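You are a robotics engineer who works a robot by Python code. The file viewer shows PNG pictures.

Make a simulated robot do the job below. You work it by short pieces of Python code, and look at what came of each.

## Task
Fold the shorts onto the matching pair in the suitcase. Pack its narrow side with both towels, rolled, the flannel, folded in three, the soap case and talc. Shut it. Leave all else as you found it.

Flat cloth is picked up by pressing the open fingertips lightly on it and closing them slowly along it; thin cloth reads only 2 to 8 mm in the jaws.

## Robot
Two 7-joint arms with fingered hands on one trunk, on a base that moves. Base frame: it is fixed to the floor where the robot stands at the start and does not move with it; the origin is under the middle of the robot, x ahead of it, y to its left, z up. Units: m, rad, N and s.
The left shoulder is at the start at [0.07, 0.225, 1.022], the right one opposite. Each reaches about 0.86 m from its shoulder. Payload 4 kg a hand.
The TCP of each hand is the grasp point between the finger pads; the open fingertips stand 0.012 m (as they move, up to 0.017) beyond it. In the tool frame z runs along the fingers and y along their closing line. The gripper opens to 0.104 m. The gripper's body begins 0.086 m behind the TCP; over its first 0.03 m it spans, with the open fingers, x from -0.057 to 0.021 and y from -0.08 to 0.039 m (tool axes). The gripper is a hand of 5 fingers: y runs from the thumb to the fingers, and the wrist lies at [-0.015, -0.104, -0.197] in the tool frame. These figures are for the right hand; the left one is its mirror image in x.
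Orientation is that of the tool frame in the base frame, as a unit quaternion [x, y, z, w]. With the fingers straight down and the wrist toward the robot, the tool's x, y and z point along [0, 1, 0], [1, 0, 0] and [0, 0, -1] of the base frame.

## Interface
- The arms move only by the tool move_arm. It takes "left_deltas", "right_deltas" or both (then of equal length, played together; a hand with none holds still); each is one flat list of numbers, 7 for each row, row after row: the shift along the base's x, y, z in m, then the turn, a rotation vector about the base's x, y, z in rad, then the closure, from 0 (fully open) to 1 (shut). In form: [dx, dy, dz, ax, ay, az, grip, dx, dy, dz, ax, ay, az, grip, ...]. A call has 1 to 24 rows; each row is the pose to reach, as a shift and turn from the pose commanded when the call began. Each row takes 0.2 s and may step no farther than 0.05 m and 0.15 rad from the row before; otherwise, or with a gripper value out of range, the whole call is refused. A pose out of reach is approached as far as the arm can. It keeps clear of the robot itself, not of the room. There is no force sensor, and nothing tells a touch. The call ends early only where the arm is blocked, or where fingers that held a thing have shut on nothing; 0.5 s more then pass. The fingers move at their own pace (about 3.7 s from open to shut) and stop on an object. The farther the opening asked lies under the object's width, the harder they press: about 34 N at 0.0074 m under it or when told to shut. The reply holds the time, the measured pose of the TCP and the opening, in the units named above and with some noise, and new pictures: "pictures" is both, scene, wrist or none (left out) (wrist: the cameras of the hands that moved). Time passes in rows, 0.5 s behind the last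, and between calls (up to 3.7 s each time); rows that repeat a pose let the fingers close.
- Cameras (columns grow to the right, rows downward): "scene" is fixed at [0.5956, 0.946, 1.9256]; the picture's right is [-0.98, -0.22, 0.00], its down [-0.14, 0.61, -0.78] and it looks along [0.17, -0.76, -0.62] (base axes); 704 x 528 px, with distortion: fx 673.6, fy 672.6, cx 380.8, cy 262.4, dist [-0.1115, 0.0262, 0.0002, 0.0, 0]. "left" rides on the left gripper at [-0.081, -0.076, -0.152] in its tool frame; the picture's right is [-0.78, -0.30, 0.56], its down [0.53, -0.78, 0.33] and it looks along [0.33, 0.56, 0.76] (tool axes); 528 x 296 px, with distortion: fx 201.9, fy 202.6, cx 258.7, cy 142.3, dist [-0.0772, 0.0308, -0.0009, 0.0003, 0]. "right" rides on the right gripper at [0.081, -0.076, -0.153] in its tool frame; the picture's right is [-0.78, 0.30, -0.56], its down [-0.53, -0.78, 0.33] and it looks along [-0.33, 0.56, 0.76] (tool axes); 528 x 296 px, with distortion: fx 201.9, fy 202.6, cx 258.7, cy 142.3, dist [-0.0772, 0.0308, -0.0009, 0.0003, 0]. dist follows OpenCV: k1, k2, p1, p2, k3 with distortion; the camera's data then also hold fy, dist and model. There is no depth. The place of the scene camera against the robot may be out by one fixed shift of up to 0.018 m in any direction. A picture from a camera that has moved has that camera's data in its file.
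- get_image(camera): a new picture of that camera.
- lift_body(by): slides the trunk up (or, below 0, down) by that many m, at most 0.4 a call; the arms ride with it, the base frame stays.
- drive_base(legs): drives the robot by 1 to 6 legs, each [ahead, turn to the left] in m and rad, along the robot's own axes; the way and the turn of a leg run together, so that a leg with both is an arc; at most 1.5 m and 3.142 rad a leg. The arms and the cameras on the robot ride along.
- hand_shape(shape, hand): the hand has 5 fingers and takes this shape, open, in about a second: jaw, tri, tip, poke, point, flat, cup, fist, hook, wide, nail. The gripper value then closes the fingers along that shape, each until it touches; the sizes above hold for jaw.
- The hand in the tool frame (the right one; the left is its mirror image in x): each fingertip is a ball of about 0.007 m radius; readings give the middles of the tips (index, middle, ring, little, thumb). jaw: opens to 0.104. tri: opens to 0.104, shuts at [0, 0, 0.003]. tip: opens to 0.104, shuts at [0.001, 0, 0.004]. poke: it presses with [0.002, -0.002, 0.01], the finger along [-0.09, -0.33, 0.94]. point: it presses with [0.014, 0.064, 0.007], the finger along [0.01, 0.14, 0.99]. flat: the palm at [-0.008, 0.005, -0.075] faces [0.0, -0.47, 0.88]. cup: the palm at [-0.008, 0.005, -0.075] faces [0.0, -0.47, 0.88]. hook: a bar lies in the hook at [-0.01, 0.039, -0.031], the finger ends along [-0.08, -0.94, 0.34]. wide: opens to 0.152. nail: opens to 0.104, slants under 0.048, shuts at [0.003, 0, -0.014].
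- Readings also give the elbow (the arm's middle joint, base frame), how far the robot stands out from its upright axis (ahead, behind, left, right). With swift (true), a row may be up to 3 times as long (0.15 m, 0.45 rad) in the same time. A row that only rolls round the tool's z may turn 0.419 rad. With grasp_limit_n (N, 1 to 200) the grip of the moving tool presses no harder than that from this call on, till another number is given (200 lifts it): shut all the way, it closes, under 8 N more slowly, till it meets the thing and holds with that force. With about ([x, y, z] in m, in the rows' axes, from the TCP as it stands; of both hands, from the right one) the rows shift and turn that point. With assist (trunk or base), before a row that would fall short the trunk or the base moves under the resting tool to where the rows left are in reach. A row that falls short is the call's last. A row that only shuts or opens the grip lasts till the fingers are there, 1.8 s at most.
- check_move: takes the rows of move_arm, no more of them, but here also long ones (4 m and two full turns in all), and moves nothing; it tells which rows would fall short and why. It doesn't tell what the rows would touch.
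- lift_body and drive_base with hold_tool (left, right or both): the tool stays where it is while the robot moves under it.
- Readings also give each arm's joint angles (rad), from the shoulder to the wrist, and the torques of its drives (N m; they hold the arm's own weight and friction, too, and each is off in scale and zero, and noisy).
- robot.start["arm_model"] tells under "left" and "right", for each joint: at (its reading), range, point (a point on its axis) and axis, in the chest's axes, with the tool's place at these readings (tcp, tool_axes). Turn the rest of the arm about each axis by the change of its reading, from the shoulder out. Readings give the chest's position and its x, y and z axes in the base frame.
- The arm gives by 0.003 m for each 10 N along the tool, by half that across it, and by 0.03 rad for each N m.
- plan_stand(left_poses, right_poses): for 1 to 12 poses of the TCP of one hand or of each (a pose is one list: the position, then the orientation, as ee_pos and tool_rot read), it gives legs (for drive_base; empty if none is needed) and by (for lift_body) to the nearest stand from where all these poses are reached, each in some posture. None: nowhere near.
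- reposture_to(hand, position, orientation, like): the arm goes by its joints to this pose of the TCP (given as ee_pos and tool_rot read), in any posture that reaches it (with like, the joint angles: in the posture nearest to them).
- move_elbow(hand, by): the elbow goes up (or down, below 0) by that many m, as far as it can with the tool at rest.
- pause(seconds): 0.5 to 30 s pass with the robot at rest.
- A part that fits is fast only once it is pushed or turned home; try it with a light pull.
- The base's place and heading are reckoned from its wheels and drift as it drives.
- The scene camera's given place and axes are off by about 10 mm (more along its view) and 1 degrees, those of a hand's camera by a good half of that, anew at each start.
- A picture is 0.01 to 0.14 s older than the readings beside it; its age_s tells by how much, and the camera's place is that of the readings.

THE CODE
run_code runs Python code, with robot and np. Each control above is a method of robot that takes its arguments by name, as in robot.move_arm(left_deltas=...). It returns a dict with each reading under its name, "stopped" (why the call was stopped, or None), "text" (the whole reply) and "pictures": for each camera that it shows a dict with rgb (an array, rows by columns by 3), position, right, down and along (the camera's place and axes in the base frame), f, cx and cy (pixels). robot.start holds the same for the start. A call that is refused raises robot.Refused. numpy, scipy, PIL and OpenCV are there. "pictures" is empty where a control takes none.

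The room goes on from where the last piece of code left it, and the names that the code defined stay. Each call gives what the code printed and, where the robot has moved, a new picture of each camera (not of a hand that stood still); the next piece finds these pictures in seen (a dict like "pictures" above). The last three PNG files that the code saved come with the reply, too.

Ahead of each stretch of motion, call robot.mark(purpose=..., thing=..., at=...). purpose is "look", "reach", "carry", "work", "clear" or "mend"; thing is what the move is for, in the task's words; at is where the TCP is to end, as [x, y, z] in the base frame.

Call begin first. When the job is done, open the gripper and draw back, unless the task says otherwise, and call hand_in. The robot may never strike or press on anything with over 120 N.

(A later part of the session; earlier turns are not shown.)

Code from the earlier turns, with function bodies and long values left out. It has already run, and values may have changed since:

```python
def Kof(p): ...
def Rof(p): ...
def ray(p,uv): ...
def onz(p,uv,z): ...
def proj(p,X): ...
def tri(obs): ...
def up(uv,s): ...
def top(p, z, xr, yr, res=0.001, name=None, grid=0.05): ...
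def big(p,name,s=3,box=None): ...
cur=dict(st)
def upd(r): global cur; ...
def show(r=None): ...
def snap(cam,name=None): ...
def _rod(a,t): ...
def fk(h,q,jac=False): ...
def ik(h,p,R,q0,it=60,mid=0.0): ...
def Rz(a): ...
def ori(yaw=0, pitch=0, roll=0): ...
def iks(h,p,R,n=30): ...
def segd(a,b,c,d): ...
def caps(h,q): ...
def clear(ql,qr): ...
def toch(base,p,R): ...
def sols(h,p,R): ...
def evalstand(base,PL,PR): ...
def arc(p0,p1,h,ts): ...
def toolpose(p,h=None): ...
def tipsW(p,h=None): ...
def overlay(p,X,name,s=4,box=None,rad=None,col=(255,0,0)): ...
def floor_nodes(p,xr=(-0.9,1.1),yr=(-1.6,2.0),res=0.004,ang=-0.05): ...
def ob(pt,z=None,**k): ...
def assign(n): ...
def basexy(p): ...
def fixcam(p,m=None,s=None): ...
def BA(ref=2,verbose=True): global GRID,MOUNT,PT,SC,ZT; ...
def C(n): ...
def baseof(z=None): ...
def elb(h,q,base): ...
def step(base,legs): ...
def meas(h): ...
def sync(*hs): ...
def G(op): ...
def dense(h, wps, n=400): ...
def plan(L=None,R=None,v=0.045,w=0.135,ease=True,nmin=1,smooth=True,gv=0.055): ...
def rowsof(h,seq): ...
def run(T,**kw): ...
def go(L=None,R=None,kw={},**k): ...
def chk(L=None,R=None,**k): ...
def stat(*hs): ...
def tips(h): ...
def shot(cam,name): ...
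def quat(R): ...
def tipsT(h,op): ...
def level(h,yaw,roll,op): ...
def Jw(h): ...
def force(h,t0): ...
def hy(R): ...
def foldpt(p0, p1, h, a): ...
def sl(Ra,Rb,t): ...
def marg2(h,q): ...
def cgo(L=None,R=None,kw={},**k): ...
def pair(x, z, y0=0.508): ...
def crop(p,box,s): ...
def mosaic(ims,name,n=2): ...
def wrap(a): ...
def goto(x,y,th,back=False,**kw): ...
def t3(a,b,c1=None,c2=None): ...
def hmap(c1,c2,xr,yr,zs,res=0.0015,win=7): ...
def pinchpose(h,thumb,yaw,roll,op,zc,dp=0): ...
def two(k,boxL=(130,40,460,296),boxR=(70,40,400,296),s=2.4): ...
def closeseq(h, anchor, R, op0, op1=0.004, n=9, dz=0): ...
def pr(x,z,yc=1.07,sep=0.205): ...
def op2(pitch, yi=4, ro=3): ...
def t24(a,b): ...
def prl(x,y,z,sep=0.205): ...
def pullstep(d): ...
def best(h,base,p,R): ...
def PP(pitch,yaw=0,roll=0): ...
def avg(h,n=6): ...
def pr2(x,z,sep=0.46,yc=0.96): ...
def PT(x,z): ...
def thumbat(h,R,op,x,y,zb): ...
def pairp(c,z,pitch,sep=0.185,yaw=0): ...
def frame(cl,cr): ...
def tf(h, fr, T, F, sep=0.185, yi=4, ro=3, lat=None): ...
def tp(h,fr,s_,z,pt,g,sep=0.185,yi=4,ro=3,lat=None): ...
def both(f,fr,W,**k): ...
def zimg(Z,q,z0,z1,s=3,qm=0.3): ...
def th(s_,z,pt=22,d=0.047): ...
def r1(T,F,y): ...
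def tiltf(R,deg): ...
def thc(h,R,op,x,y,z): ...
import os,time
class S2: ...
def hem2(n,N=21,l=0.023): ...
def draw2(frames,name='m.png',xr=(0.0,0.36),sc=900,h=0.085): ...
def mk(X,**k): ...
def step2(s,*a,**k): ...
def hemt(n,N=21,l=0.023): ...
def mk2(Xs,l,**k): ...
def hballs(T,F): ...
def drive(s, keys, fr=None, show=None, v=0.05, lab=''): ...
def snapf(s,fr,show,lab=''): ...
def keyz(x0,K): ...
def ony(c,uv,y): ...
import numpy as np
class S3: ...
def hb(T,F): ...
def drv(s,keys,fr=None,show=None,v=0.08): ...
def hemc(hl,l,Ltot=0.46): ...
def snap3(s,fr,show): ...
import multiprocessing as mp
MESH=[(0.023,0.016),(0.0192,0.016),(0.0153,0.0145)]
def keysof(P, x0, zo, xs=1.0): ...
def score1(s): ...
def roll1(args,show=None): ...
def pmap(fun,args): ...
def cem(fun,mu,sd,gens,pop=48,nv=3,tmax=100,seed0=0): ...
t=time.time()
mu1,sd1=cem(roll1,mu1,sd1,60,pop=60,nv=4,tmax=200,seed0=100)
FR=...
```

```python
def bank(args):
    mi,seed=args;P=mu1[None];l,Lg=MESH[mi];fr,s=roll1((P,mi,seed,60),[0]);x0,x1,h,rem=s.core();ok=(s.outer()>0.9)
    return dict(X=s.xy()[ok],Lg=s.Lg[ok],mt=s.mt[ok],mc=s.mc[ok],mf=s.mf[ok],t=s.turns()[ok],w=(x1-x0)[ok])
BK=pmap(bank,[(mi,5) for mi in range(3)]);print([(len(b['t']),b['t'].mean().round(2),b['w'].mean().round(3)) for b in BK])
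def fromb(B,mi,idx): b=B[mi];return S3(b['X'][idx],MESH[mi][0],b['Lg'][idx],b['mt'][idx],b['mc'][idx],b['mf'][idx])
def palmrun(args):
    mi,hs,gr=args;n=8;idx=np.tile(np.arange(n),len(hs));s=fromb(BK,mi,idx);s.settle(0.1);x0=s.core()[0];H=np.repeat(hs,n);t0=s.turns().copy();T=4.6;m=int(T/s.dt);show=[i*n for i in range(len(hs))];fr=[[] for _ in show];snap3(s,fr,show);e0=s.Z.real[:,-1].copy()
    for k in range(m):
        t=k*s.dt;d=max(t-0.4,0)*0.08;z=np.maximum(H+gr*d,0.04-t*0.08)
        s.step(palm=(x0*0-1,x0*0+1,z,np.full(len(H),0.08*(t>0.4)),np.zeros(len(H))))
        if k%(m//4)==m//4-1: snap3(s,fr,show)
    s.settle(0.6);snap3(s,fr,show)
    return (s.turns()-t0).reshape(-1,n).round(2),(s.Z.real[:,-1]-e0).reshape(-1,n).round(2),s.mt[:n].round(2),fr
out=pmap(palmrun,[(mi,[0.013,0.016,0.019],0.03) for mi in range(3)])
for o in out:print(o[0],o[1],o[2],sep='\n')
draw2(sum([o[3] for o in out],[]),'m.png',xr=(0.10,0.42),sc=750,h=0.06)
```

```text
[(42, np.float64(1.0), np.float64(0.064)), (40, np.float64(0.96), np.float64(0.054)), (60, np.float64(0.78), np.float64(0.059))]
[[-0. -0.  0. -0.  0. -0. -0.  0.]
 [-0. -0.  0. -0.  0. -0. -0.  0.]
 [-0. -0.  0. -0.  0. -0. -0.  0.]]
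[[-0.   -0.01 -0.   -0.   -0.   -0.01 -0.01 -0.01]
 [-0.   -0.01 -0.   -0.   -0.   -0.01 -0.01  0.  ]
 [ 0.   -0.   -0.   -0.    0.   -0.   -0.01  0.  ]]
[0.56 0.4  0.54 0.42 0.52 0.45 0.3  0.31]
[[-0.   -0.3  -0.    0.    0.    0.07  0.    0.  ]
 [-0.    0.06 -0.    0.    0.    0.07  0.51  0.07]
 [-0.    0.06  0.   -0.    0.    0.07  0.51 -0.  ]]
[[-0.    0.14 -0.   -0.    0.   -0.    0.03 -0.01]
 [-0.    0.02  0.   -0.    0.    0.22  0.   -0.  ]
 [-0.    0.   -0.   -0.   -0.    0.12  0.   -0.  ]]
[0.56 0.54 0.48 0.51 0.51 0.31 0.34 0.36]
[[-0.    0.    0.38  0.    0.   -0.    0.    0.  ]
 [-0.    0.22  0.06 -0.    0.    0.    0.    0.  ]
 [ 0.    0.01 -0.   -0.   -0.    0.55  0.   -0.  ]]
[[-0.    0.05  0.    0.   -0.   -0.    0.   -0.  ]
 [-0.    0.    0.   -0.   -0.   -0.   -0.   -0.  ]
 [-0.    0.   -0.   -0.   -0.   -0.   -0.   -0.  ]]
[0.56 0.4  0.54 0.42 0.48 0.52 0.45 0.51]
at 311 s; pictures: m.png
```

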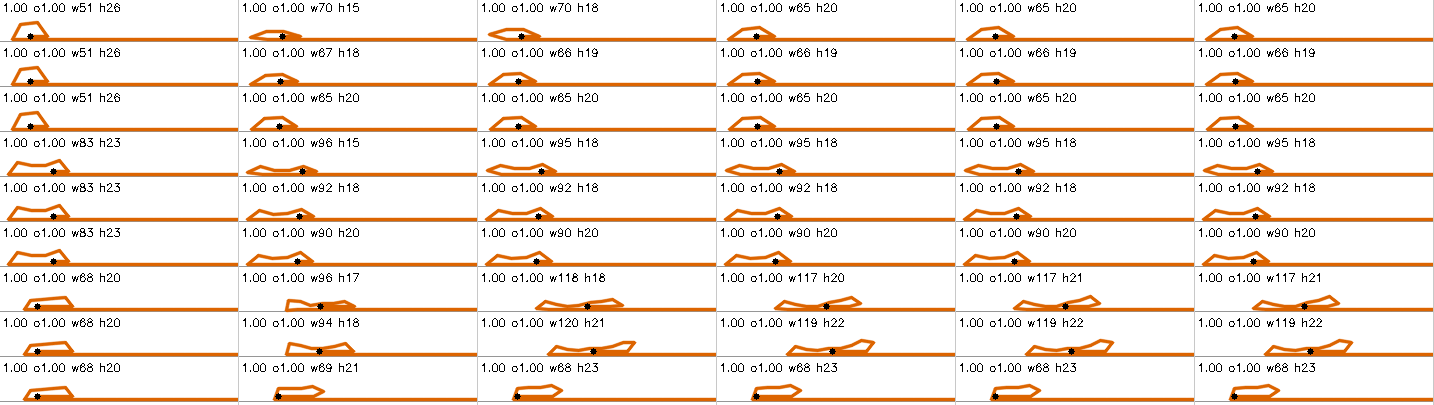

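```python
def keys2(P,x0,x1,h,dmin,zo):
    K=[];xc=(x0+x1)/2
    for k in range(P.shape[1]):
        d=P[:,k,2]+((x1-x0) if k==0 else dmin);d=np.clip(d,dmin,0.115);pt=np.radians(np.clip(P[:,k,3],-50,50))
        T=(x0 if k==0 else xc)+P[:,k,0]+1j*(np.maximum(P[:,k,1],0.007)+zo);F=T+d*np.exp(1j*pt)
        b=hb(T,F);lift=np.maximum(0.0095-b[:,4:].imag.min(1),0);lift=np.maximum(lift,0.007-T.imag);K.append((T+1j*lift,F+1j*lift))
    return [(K[0][0]+0.04j,K[0][1]+0.04j)]+K+[(K[-1][0]+0.04j-0.003,K[-1][1]+0.04j+0.006)]
def est(s):
    x0,x1,h,rem=s.core();w=x1-x0;per=2*np.hypot(w,h)*0.55+(w+h)*0.75;left=rem-w*0.5
    n=(-per+np.sqrt(np.maximum(per**2+4*0.0126*left,0)))/(2*0.0126);return 0.6*s.turns()+0.4*s.outer()+n-0.2,w,h
CB=[BK]
def roll2(args,show=None):
    P,mi,seed,nv=args;r=np.random.default_rng(seed);C_=len(P);rep=lambda v:np.tile(v,C_);B=CB[0]
    s=fromb(B,mi,rep(r.choice(len(B[mi]['X']),nv,replace=nv>len(B[mi]['X']))));s.settle(0.05);x0,x1,h,rem=s.core();t0=s.turns().copy();o0=s.outer().copy();e0=s.Z.real[:,-1].copy();fr=None
    if show is not None: fr=[[] for _ in show];snap3(s,fr,show)
    drv(s,keys2(np.repeat(P,nv,0),x0+rep(r.normal(0,0.003,nv)),x1+rep(r.normal(0,0.004,nv)),h,0.014+0.0034*(2*o0+0.5),rep(r.normal(0,0.001,nv))),fr,show);s.settle(0.6)
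    if show is not None: snap3(s,fr,show);return fr,s
    e,w,h=est(s);g=s.outer()-o0
    return np.nan_to_num(e+1.2*np.minimum(g,0.6)-10*np.maximum(w-1.6*h,0)*0.6-3*abs(s.Z.real[:,-1]-e0)).reshape(C_,nv)
mu2=np.array([[-0.012,0.007,0.018,12],[-0.022,0.007,0.012,32],[-0.012,0.018,0.0,25],[0.012,0.05,0.0,-45],[0.034,0.042,0.03,-28],[0.05,0.036,0.035,0]])
sd2=np.tile([0.007,0.005,0.006,10.],(6,1))
t=time.time();mu2,sd2=cem(roll2,mu2,sd2,60,pop=60,nv=4,tmax=280,seed0=300);print(mu2,sd2,time.time()-t)
FR=[]
for mi in range(3):
    fr,s=roll2((mu2[None],mi,999,4),range(4));FR+=fr
draw2(FR,'m.png',xr=(0.09,0.26),sc=900,h=0.08)
```

```text
0 mu 2.44 best 2.76 mean 2.31 | 1 mu 2.16 best 2.61 mean 2.27 | 2 mu 2.59 best 2.59 mean 2.39 | 3 mu 2.47 best 2.64 mean 2.32 | 4 mu 2.19 best 2.61 mean 2.35 | 5 mu 2.31 best 2.71 mean 2.42 | 6 mu 2.29 best 2.72 mean 2.42 | 7 mu 2.63 best 2.71 mean 2.54 | 8 mu 2.50 best 2.85 mean 2.57 | 9 mu 2.97 best 2.98 mean 2.84 | 10 mu 2.66 best 2.71 mean 2.55 | 11 mu 2.64 best 2.73 mean 2.46 | 12 mu 2.69 best 2.83 mean 2.70 | 13 mu 2.49 best 2.71 mean 2.49 | 14 mu 2.81 best 2.83 mean 2.76 | 15 mu 2.60 best 2.78 mean 2.60 | 16 mu 2.35 best 2.74 mean 2.51 | 17 mu 2.50 best 2.67 mean 2.52 | 18 mu 2.67 best 2.88 mean 2.73 | 19 mu 2.43 best 2.51 mean 2.40 | 20 mu 2.64 best 2.92 mean 2.69 | 21 mu 2.72 best 2.75 mean 2.59 | 22 mu 2.56 best 2.76 mean 2.57 | 23 mu 2.79 best 2.81 mean 2.64 | 24 mu 2.58 best 2.68 mean 2.55 | 25 mu 2.74 best 2.84 mean 2.74 | 26 mu 2.73 best 2.78 mean 2.66 | 27 mu 2.50 best 2.69 mean 2.52 | 28 mu 2.81 best 2.85 mean 2.72 | 29 mu 2.52 best 2.57 mean 2.52 | 30 mu 2.86 best 2.93 mean 2.77 | 31 mu 2.64 best 2.88 mean 2.69 | [[ -0.0112   0.0138   0.017  -22.8488]
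 [ -0.0399   0.0214   0.0121  35.1719]
 [ -0.0231   0.0309   0.0072  30.0795]
 [  0.0188   0.0545   0.0034 -26.3536]
 [  0.0319   0.0459   0.0321 -25.8982]
 [  0.058    0.0401   0.0351   9.3357]] [[0.0013 0.0029 0.0021 2.1827]
 [0.0012 0.0009 0.0009 6.0559]
 [0.0024 0.0016 0.0014 5.0472]
 [0.0028 0.0027 0.0031 3.4358]
 [0.003  0.0026 0.0023 3.0419]
 [0.0023 0.0018 0.0017 6.5957]] 284.0175175666809
at 311 s; pictures: m.png
```

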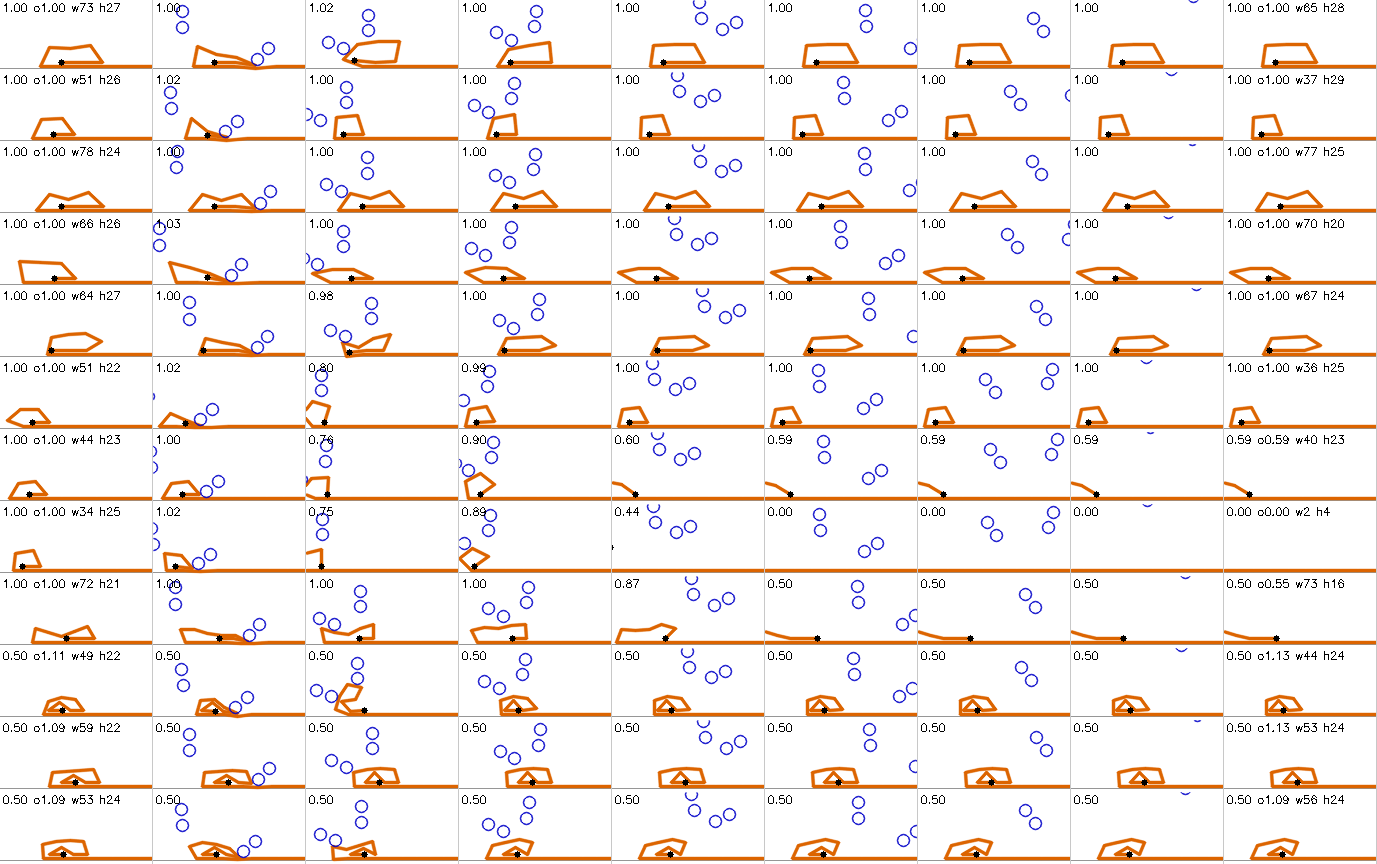

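```python
mu2=np.array([[-0.012,0.007,0.018,5],[-0.024,0.007,0.016,12],[-0.012,0.010,0.0,20],[0.012,0.052,0.0,-48],[0.034,0.042,0.03,-28],[0.05,0.036,0.035,0]])
FR=[]
for mi in range(3):
    fr,s=roll2((mu2[None],mi,999,4),range(4));FR+=fr
draw2(FR,'m.png',xr=(0.08,0.27),sc=850,h=0.08)
```

```text
at 311 s; pictures: m.png
```

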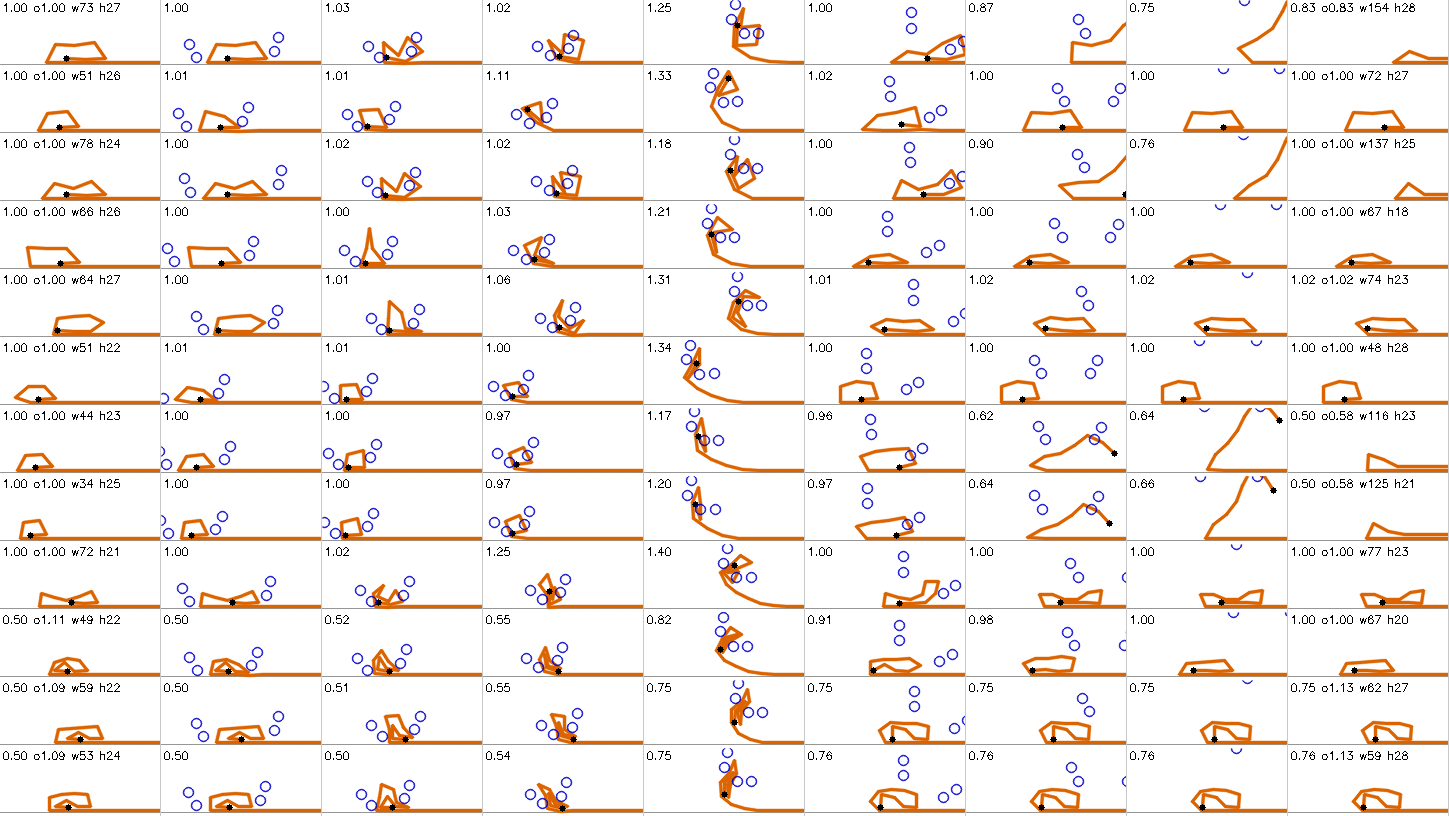

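```python
def keys3(P,x0,x1,h,dmin,zo):
    K=[];w=np.clip((x1-x0)*0.75+h*0.55,0.04,0.085)/0.06
    for k in range(P.shape[1]):
        d=np.clip(P[:,k,2]+dmin,dmin,0.115);pt=np.radians(np.clip(P[:,k,3],-50,50));sc=w if k>=2 else 1.0
        T=x0+P[:,k,0]*sc+1j*(np.maximum(P[:,k,1]*(sc if k in(2,3) else 1),0.007)+zo);F=T+d*np.exp(1j*pt)
        b=hb(T,F);lift=np.maximum(0.0095-b[:,4:].imag.min(1),0);lift=np.maximum(lift,0.007-T.imag);K.append((T+1j*lift,F+1j*lift))
    return [(K[0][0]+0.04j,K[0][1]+0.04j)]+K+[(K[-1][0]+0.04j-0.003,K[-1][1]+0.04j+0.006)]
def roll3(args,show=None):
    P,mi,seed,nv=args;r=np.random.default_rng(seed);C_=len(P);rep=lambda v:np.tile(v,C_);B=CB[0]
    s=fromb(B,mi,rep(r.choice(len(B[mi]['X']),nv,replace=nv>len(B[mi]['X']))));s.settle(0.05);x0,x1,h,rem=s.core();t0=s.turns().copy();o0=s.outer().copy();e0=s.Z.real[:,-1].copy();fr=None;E0=est(s)[0]
    if show is not None: fr=[[] for _ in show];snap3(s,fr,show)
    drv(s,keys3(np.repeat(P,nv,0),x0+rep(r.normal(0,0.003,nv)),x1+rep(r.normal(0,0.004,nv)),h,0.014+0.0034*(2*np.round(o0*2)/2-0.5),rep(r.normal(0,0.001,nv))),fr,show);s.settle(0.6)
    if show is not None: snap3(s,fr,show);return fr,s
    e,w,h=est(s);g=(s.outer()-o0+s.turns()-t0)/2
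    return np.nan_to_num(e-E0+3*np.minimum(g,0.55)+4*np.minimum(rem-s.core()[3],0.05)-5*np.maximum(w-1.6*h,0)-3*abs(s.Z.real[:,-1]-e0)).reshape(C_,nv)
mu3=np.array([[-0.012,0.007,0.035,25],[0.006,0.007,0.0,35],[0.022,0.046,0.0,0],[0.06,0.058,0.0,-35],[0.098,0.04,0.002,-48],[0.104,0.036,0.03,-25],[0.108,0.03,0.04,0]])
sd3=np.tile([0.006,0.005,0.004,9.],(7,1))
FR=[]
for mi in range(3):
    fr,s=roll3((mu3[None],mi,999,4),range(4));FR+=fr
draw2(FR,'a.png',xr=(0.09,0.30),sc=700,h=0.09)
t=time.time();mu3,sd3=cem(roll3,mu3,sd3,60,pop=60,nv=4,tmax=280,seed0=300);print(mu3,time.time()-t)
FR=[]
for mi in range(3):
    fr,s=roll3((mu3[None],mi,999,4),range(4));FR+=fr
draw2(FR,'m.png',xr=(0.09,0.30),sc=700,h=0.09)
```

```text
0 mu -0.29 best -0.11 mean -0.34 | 1 mu -0.14 best 0.30 mean -0.23 | 2 mu -0.13 best 0.01 mean -0.43 | 3 mu -0.01 best 0.25 mean -0.22 | 4 mu -0.12 best 0.38 mean -0.34 | 5 mu -0.05 best 0.25 mean -0.17 | 6 mu 0.00 best 0.52 mean 0.03 | 7 mu -0.09 best 0.05 mean -0.37 | 8 mu -0.25 best 0.05 mean -0.44 | 9 mu -1.16 best -0.20 mean -0.70 | 10 mu -0.15 best 0.32 mean -0.24 | 11 mu -0.22 best 0.12 mean -0.23 | 12 mu -0.09 best 0.25 mean -0.29 | 13 mu 0.17 best 0.67 mean 0.16 | 14 mu 0.20 best 0.44 mean -0.06 | 15 mu 0.21 best 0.43 mean 0.11 | 16 mu 0.24 best 0.31 mean -0.07 | 17 mu 0.84 best 0.96 mean 0.49 | 18 mu -0.17 best 0.21 mean -0.17 | 19 mu 1.04 best 1.27 mean 0.67 | 20 mu -0.31 best -0.05 mean -0.27 | 21 mu 0.03 best 0.55 mean 0.12 | 22 mu 0.64 best 0.66 mean 0.28 | 23 mu 0.24 best 0.36 mean -0.04 | 24 mu 0.10 best 0.63 mean 0.19 | 25 mu 0.03 best 0.43 mean 0.04 | [[ -0.0127   0.0031   0.0315  15.8184]
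 [  0.0007   0.0044   0.0016   8.2484]
 [  0.0192   0.0447  -0.0046   9.379 ]
 [  0.065    0.051   -0.0042 -30.5983]
 [  0.0989   0.0305  -0.0044 -44.4998]
 [  0.1066   0.0325   0.0271 -32.6876]
 [  0.1049   0.0375   0.0489  -7.1549]] 294.90276074409485
at 311 s; pictures: a.png, m.png
```

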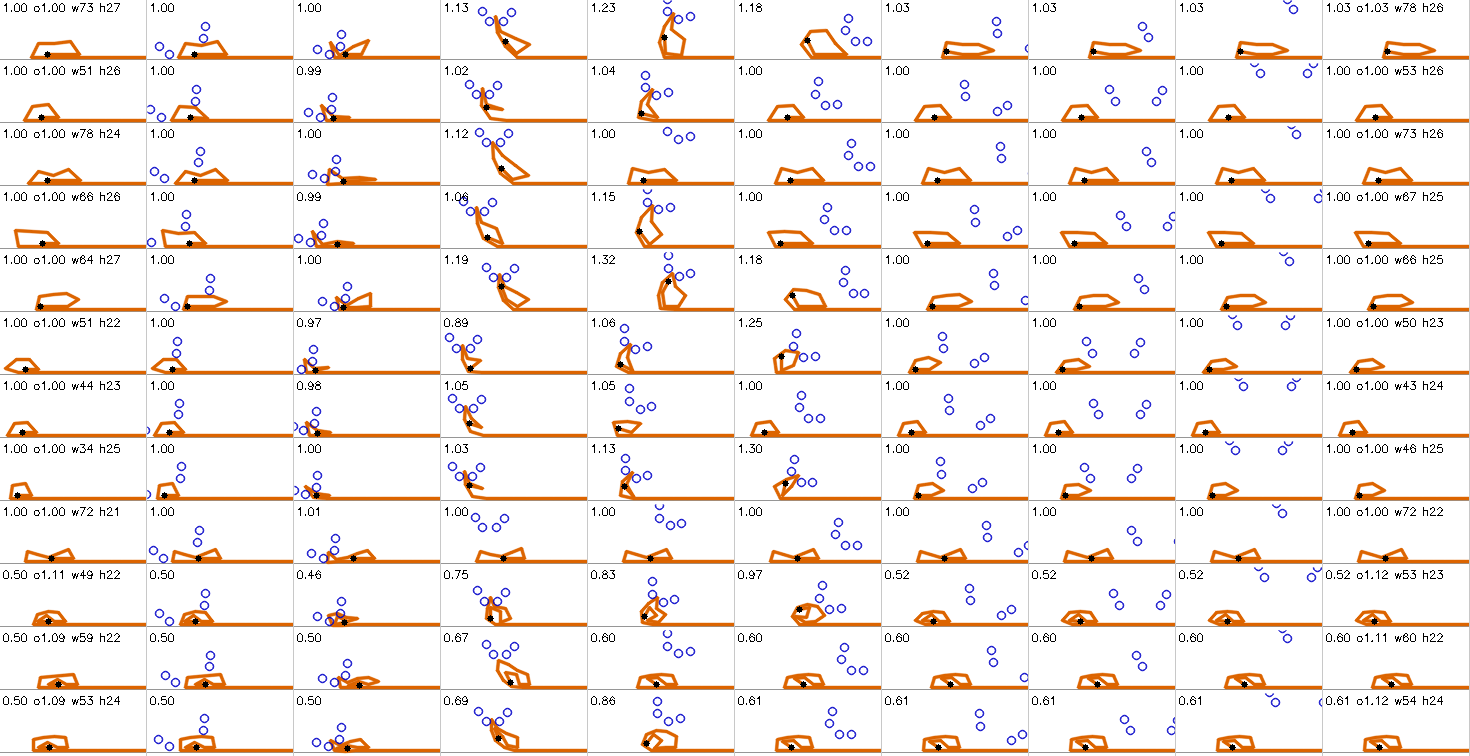

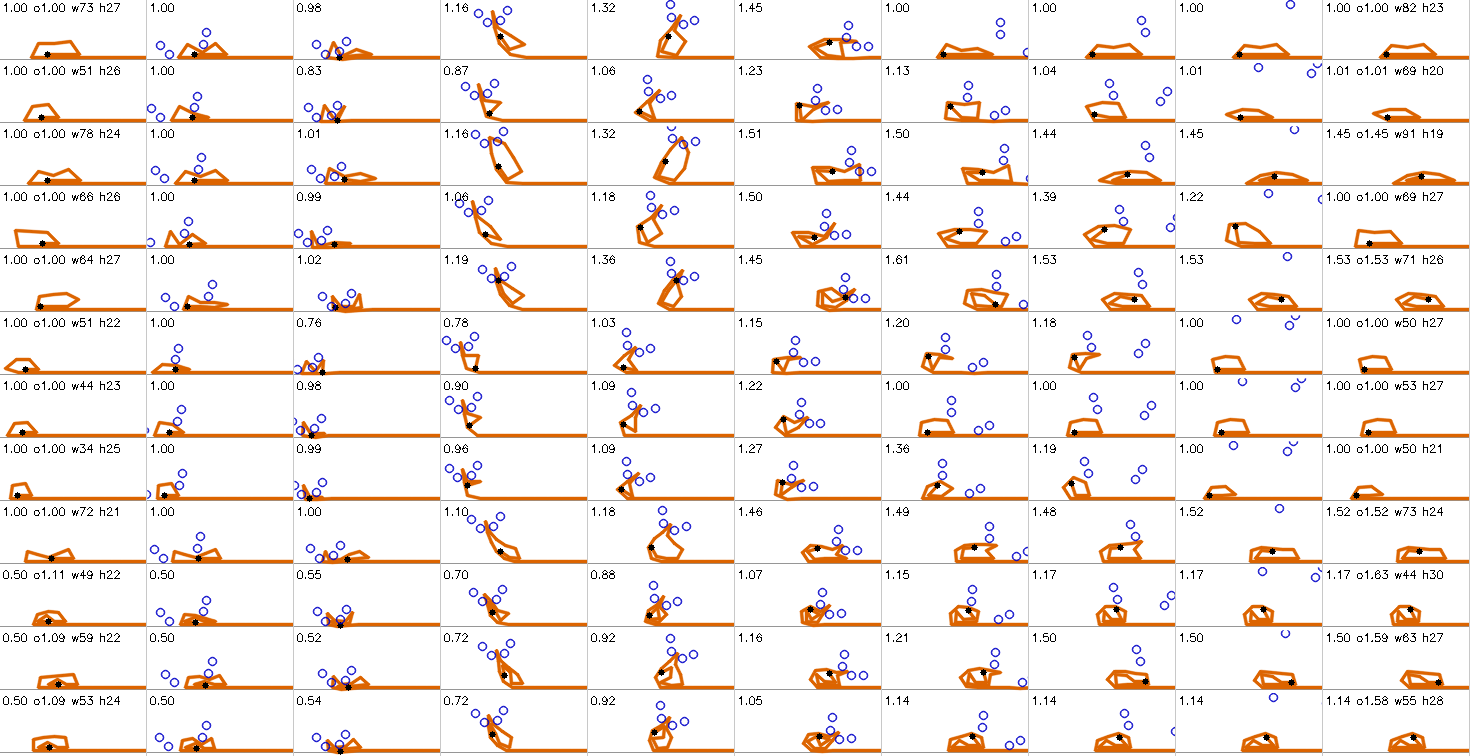

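```python
def zc(l,a=0.046,Ltot=0.46):
    N=int(round(Ltot/l))+1;n=int(round(a/l));P=[np.array([Ltot,0.002])]
    d=[np.pi]*(N-1-2*n)+[0.75]+[-0.15]*(n-1)+[np.pi-0.55]+[np.pi]*(n-1)
    for t in d:P.append(P[-1]+l*np.array([np.cos(t),np.sin(t)]))
    return np.array(P[::-1])
def roll4(args,show=None):
    P,mi,seed,nv=args;l,Lg=MESH[mi];r=np.random.default_rng(seed);C_=len(P);rep=lambda v:np.tile(v,C_)
    hl=r.uniform(0.068,0.09,nv);s=S3([hemc(h,l) for h in rep(hl)],l,rep(Lg*r.uniform(0.88,1.05,nv)),rep(r.uniform(0.3,0.6,nv)),rep(r.uniform(0.55,0.95,nv)),rep(r.uniform(0.9,1.3,nv)))
    s.settle(0.4);x0=s.core()[0]+rep(r.normal(0,0.003,nv));zo=rep(r.normal(0,0.001,nv));fr=None;e0=s.Z.real[:,-1].copy()
    if show is not None: fr=[[] for _ in show];snap3(s,fr,show)
    drv(s,keysof(np.repeat(P,nv,0),x0,zo),fr,show);s.settle(0.7)
    if show is not None: snap3(s,fr,show);return fr,s
    x0,x1,h,rem=s.core();w=x1-x0
    return np.nan_to_num(3*np.minimum(s.outer()-0.5,0.55)-20*np.maximum(w-0.048,0)*(s.outer()>0.8)-0.5*(s.turns()>0.8)-3*abs(s.Z.real[:,-1]-e0)).reshape(C_,nv)
mu4=np.array([[-0.013,0.007,0.058,5],[0.010,0.007,0.034,8],[0.022,0.018,0.022,-8],[0.046,0.038,0.02,-30],[0.072,0.03,0.022,-42],[0.076,0.026,0.045,-18],[0.076,0.026,0.05,3]])
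sd4=np.tile([0.005,0.004,0.005,8.],(7,1))
t=time.time();mu4,sd4=cem(roll4,mu4,sd4,60,pop=60,nv=4,tmax=250,seed0=500);print(mu4,time.time()-t)
FR=[]
for mi in range(3):
    fr,s=roll4((mu4[None],mi,999,4),range(4));FR+=fr
draw2(FR,'m.png',xr=(0.05,0.21),sc=930,h=0.07)
```

```text
0 mu 0.58 best 1.04 mean 0.34 | 1 mu 0.70 best 0.85 mean 0.47 | 2 mu 0.77 best 1.00 mean 0.50 | 3 mu 0.80 best 0.96 mean 0.56 | 4 mu 0.64 best 0.99 mean 0.57 | 5 mu 1.01 best 1.17 mean 0.69 | 6 mu 0.72 best 1.12 mean 0.73 | 7 mu 0.87 best 1.13 mean 0.78 | 8 mu 0.79 best 1.14 mean 0.72 | 9 mu 1.09 best 1.14 mean 0.88 | 10 mu 0.88 best 1.16 mean 0.87 | 11 mu 1.23 best 1.27 mean 0.90 | 12 mu 1.09 best 1.19 mean 0.79 | 13 mu 1.23 best 1.23 mean 0.92 | 14 mu 1.08 best 1.19 mean 0.91 | 15 mu 1.21 best 1.40 mean 1.12 | 16 mu 0.97 best 1.08 mean 0.79 | 17 mu 1.03 best 1.33 mean 0.89 | 18 mu 0.99 best 1.15 mean 0.88 | 19 mu 1.12 best 1.44 mean 0.96 | 20 mu 1.15 best 1.30 mean 0.97 | 21 mu 1.23 best 1.23 mean 0.96 | 22 mu 1.42 best 1.48 mean 1.25 | [[ -0.0192   0.0062   0.0626   2.1424]
 [  0.0079   0.0034   0.0363  10.7027]
 [  0.0126   0.0209   0.0189 -15.839 ]
 [  0.0419   0.0454   0.0122 -30.0974]
 [  0.073    0.0294   0.0137 -38.761 ]
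 [  0.0828   0.0213   0.0453 -11.8984]
 [  0.0854   0.0277   0.0506  -4.7689]] 255.8059504032135
at 311 s; pictures: m.png
```

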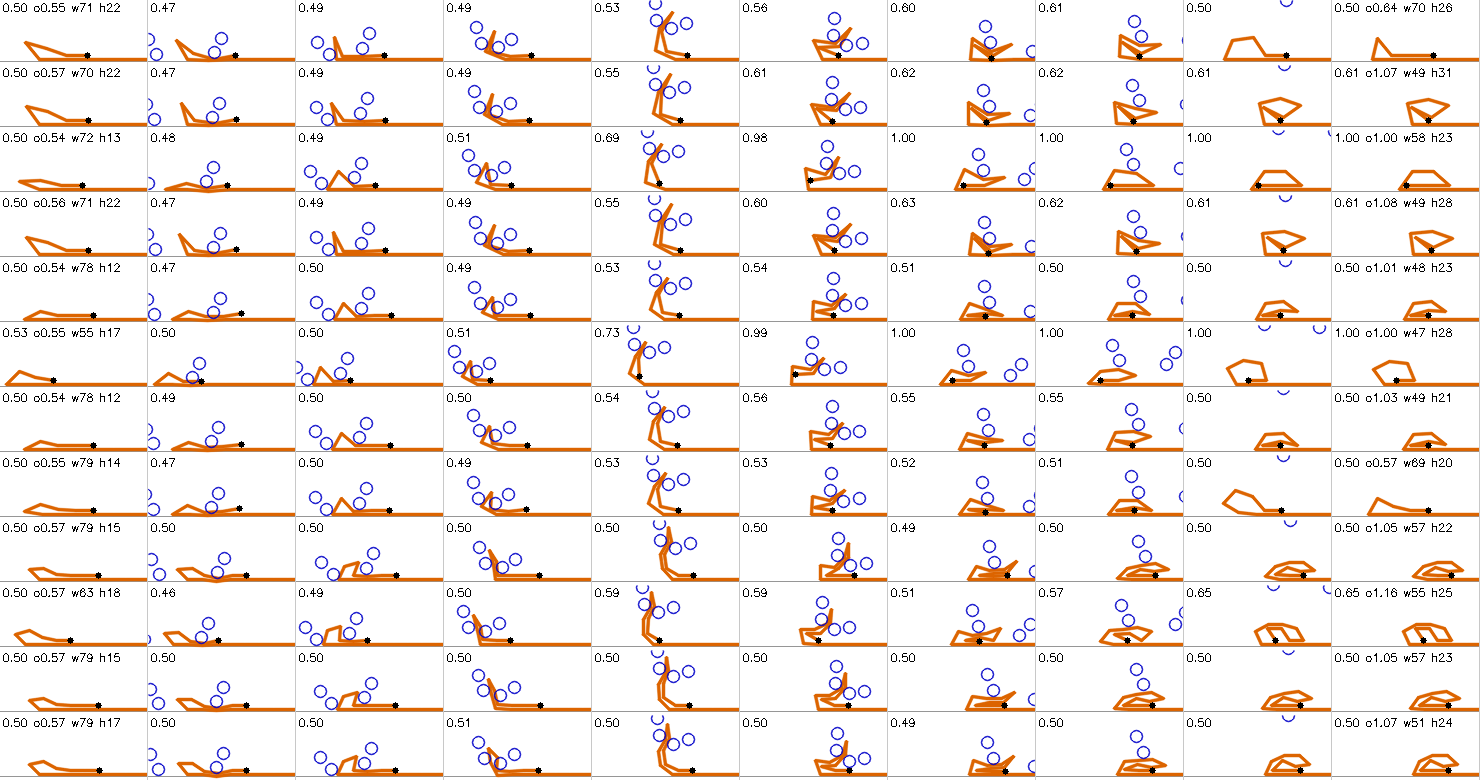

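```python
def mkbank(fun,mu,seed,cond,n=60):
    def f(mi):
        fr,s=fun((mu[None],mi,seed,n),[0]);x0,x1,h,rem=s.core();ok=cond(s)&np.isfinite(h)
        return dict(X=s.xy()[ok],Lg=s.Lg[ok],mt=s.mt[ok],mc=s.mc[ok],mf=s.mf[ok],t=s.turns()[ok],o=s.outer()[ok],w=(x1-x0)[ok],h=h[ok],rem=rem[ok])
    B=pmap(f,range(3));print([(len(b['t']),)+tuple(float(b[k].mean().round(3)) for k in('t','o','w','h','rem')) for b in B]);return B
B2=mkbank(roll4,mu4,7,lambda s:(s.outer()>0.9))
CB[0]=B2
mu5=np.array([[-0.013,0.007,0.035,14],[0.002,0.007,0.004,10],[0.019,0.042,-0.002,5],[0.062,0.05,-0.002,-30],[0.099,0.03,-0.002,-44],[0.107,0.031,0.027,-28],[0.107,0.035,0.045,-5]])
sd5=np.tile([0.006,0.004,0.004,8.],(7,1))
t=time.time();mu5,sd5=cem(roll3,mu5,sd5,60,pop=60,nv=4,tmax=300,seed0=700);print(mu5,time.time()-t)
FR=[]
for mi in range(3):
    fr,s=roll3((mu5[None],mi,999,4),range(4));FR+=fr
draw2(FR,'m.png',xr=(0.09,0.30),sc=700,h=0.09)
B3=mkbank(roll3,mu5,8,lambda s:(s.outer()>1.35))
```

```text
[(49, 0.703, 1.045, 0.053, 0.027, 0.334), (53, 0.672, 1.021, 0.053, 0.025, 0.347), (59, 0.512, 1.067, 0.054, 0.024, 0.324)]
0 mu 0.73 best 0.93 mean 0.23 | 1 mu 0.80 best 0.92 mean 0.30 | 2 mu 0.52 best 0.79 mean 0.25 | 3 mu 0.58 best 1.01 mean 0.57 | 4 mu 1.33 best 1.54 mean 0.98 | 5 mu 1.32 best 1.49 mean 0.95 | 6 mu 1.16 best 1.31 mean 0.98 | 7 mu 0.57 best 1.29 mean 0.74 | 8 mu 0.59 best 0.83 mean 0.51 | 9 mu 1.16 best 1.59 mean 1.01 | 10 mu 0.89 best 1.08 mean 0.64 | 11 mu 0.84 best 1.13 mean 0.71 | 12 mu 1.14 best 1.57 mean 1.03 | 13 mu 1.02 best 1.48 mean 0.99 | 14 mu 1.26 best 1.44 mean 1.05 | 15 mu 1.20 best 1.40 mean 1.06 | 16 mu 0.40 best 0.75 mean 0.37 | 17 mu 1.34 best 1.59 mean 1.26 | 18 mu 1.15 best 1.66 mean 1.00 | 19 mu 0.89 best 1.42 mean 0.97 | [[ -0.0171   0.0025   0.037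   20.6028]
 [  0.0095   0.0004   0.0097   4.5353]
 [  0.0257   0.0422  -0.0088   1.1294]
 [  0.059    0.0501  -0.0038 -34.8411]
 [  0.0948   0.0266  -0.0017 -53.9743]
 [  0.1012   0.0244   0.0273 -18.0911]
 [  0.1182   0.0342   0.0452  -3.6342]] 314.1896336078644
[(52, 1.232, 1.58, 0.056, 0.035, 0.274), (27, 1.306, 1.587, 0.05, 0.031, 0.294), (51, 1.001, 1.56, 0.058, 0.029, 0.269)]
at 311 s; pictures: m.png
```

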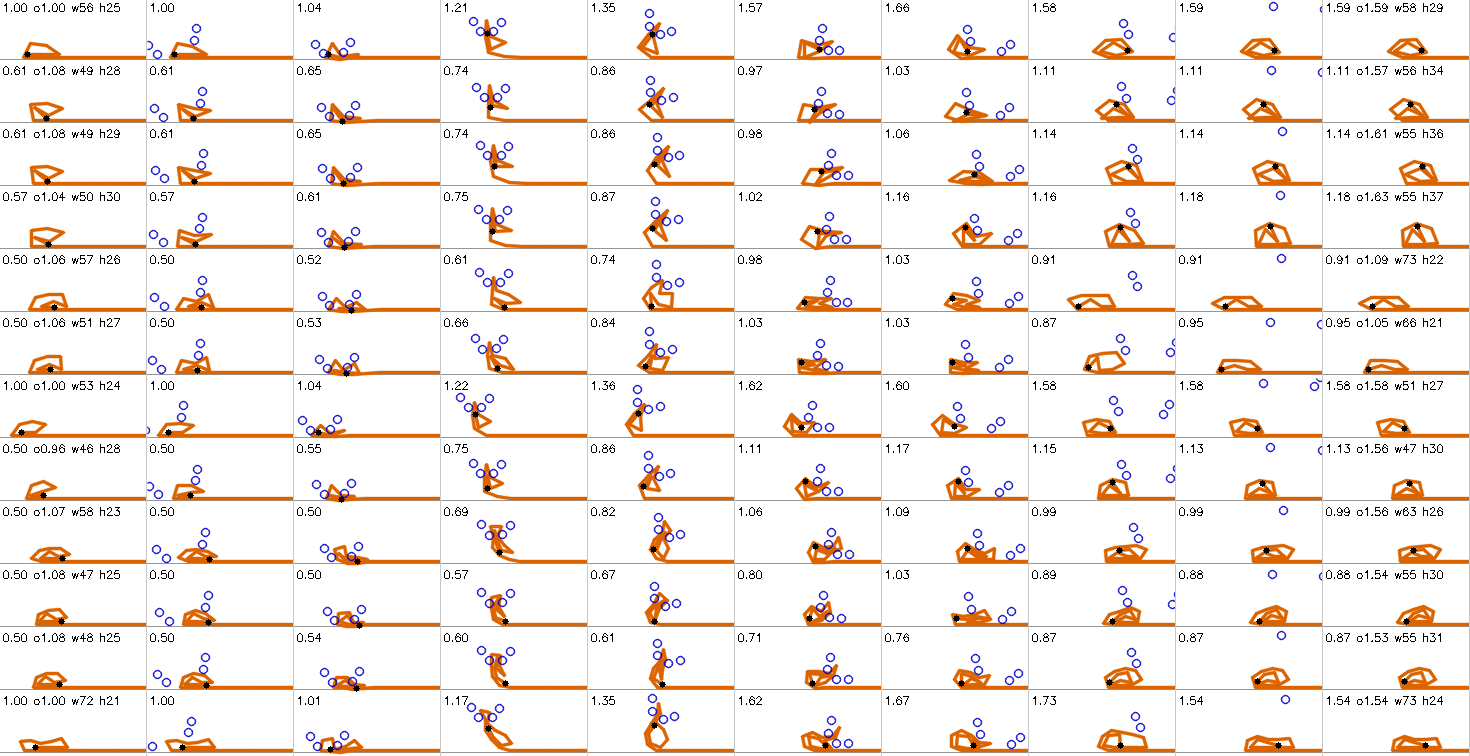

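```python
CB[0]=B3
mu6=mu5.copy();mu6[0]=[-0.014,0.007,0.04,20];mu6[1]=[0.006,0.007,0.008,15];mu6[4,3]=-48
sd6=np.tile([0.006,0.004,0.004,8.],(7,1))
t=time.time();mu6,sd6=cem(roll3,mu6,sd6,60,pop=60,nv=4,tmax=240,seed0=900);print(mu6,time.time()-t)
FR=[]
for mi in range(3):
    fr,s=roll3((mu6[None],mi,999,3),range(3));FR+=fr
draw2(FR,'m.png',xr=(0.14,0.37),sc=650,h=0.095)
B4=mkbank(roll3,mu6,9,lambda s:(s.outer()>1.85))
CB[0]=B4;B5=mkbank(roll3,mu6,10,lambda s:(s.outer()>2.35))
CB[0]=B5;B6=mkbank(roll3,mu6,11,lambda s:(s.outer()>2.8))
draw2([[dict(X=B[mi]['X'][k]-[B[mi]['X'][k][:,0].min()-0.02,0],t='%.2f o%.2f'%(B[mi]['t'][k],B[mi]['o'][k])) for mi in range(3) for k in range(3)] for B in(B4,B5,B6) if min(len(b['t']) for b in B)>=3],'a.png',xr=(0,0.13),sc=1200,h=0.06)
```

```text
0 mu -0.40 best 0.87 mean 0.08 | 1 mu 0.19 best 0.84 mean 0.18 | 2 mu 0.75 best 1.02 mean 0.32 | 3 mu -0.09 best 0.73 mean -0.02 | 4 mu 0.80 best 1.05 mean 0.47 | 5 mu 0.80 best 1.00 mean 0.45 | 6 mu 0.88 best 0.99 mean 0.50 | 7 mu 0.22 best 0.81 mean 0.28 | 8 mu 0.84 best 1.06 mean 0.69 | 9 mu 0.52 best 0.97 mean 0.58 | 10 mu 0.93 best 1.00 mean 0.62 | 11 mu 1.02 best 1.16 mean 0.70 | 12 mu 0.55 best 0.81 mean 0.56 | [[ -0.0111   0.0048   0.0363  15.1809]
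 [  0.0129   0.0105   0.0133  18.6203]
 [  0.0246   0.0405  -0.0049  -0.9723]
 [  0.0581   0.0451  -0.0059 -40.0648]
 [  0.0917   0.0262  -0.0007 -41.918 ]
 [  0.1028   0.0226   0.0283  -5.6116]
 [  0.1179   0.0384   0.0444  -1.0205]] 249.87311434745789
[(40, 1.562, 1.928, 0.066, 0.036, 0.222), (45, 1.775, 1.96, 0.064, 0.03, 0.252), (47, 1.462, 1.985, 0.063, 0.032, 0.216)]
[(27, 2.026, 2.437, 0.072, 0.04, 0.147), (45, 2.219, 2.417, 0.066, 0.035, 0.191), (33, 2.031, 2.501, 0.064, 0.035, 0.157)]
[(48, 2.536, 2.941, 0.075, 0.044, 0.067), (51, 2.691, 2.947, 0.07, 0.04, 0.121), (51, 2.635, 3.014, 0.07, 0.039, 0.093)]
at 311 s; pictures: m.png, a.png
```

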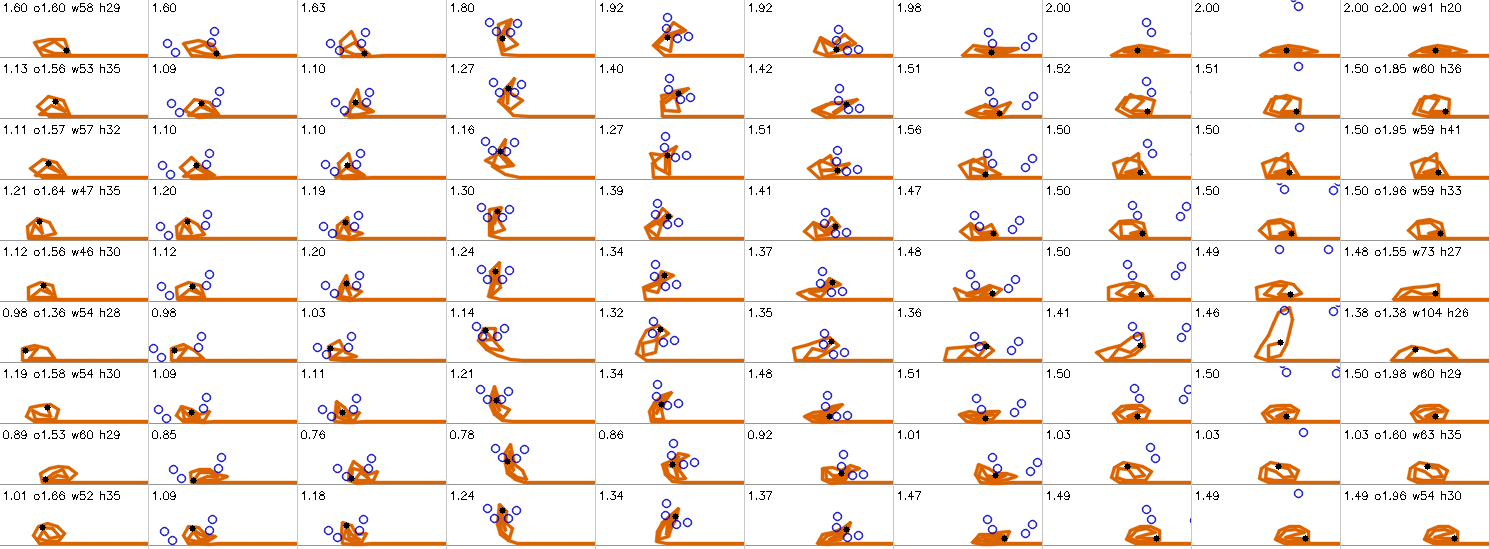

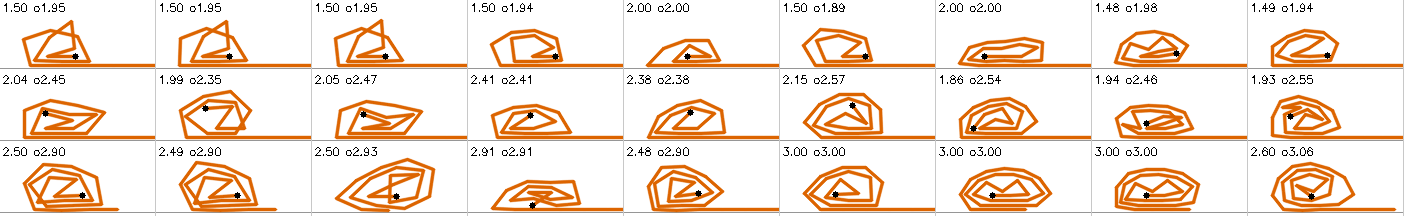

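```python
Z0=0.8005
FO3=(np.array([0.7165,0.8125]),-3.0)
def TF(t,f): return ((t[0],t[1]+Z0),(f[0],f[1]+Z0))
K=both(tf,FO3,[TF((-0.018,0.04),(0.045,0.045)),TF((-0.017,0.008),(0.045,0.0122))])
KR=[tf('right',FO3,*TF((-0.016,0.04),(0.047,0.042))),tf('right',FO3,*TF((-0.014,0.0095),(0.047,0.0105)))]
robot.mark(purpose='work',thing='orange towel',at=[float(v) for v in KR[-1][0]])
ok=cgo(L=K['L'],R=KR,v=0.025,gv=0.07)
print(tips('left'),tips('right'));two(70)
if ok:
    K=both(tf,FO3,[TF((0.012,0.008),(0.045,0.0122)),TF((0.016,0.012),(0.043,0.0132))])
    KR=[tf('right',FO3,*TF((0.012,0.0095),(0.046,0.0105))),tf('right',FO3,*TF((0.016,0.011),(0.043,0.0115)))]
    go(L=K['L'],R=KR,v=0.01,gv=0.045)
    go(L=[(None,None,1.0)],R=[(None,None,1.0)],gv=0.06,kw=dict(grasp_limit_n=12))
    print(cur['left_opening'],cur['right_opening'])
    a=shot('left','L71');b=shot('right','R71');big(a,'a.png',2);big(b,'b.png',2)
```

```text
[[0.764  0.8922 0.8159]
 [0.7668 0.9088 0.8143]
 [0.7693 0.926  0.8168]
 [0.7725 0.9418 0.8293]
 [0.7021 0.9064 0.8112]] [[0.758  0.7284 0.8137]
 [0.7577 0.7118 0.8134]
 [0.759  0.6949 0.815 ]
 [0.7616 0.6798 0.8268]
 [0.698  0.7209 0.8115]]
0.0067 0.015
at 316 s; pictures: scene, right, left, m.png, a.png, b.png
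```

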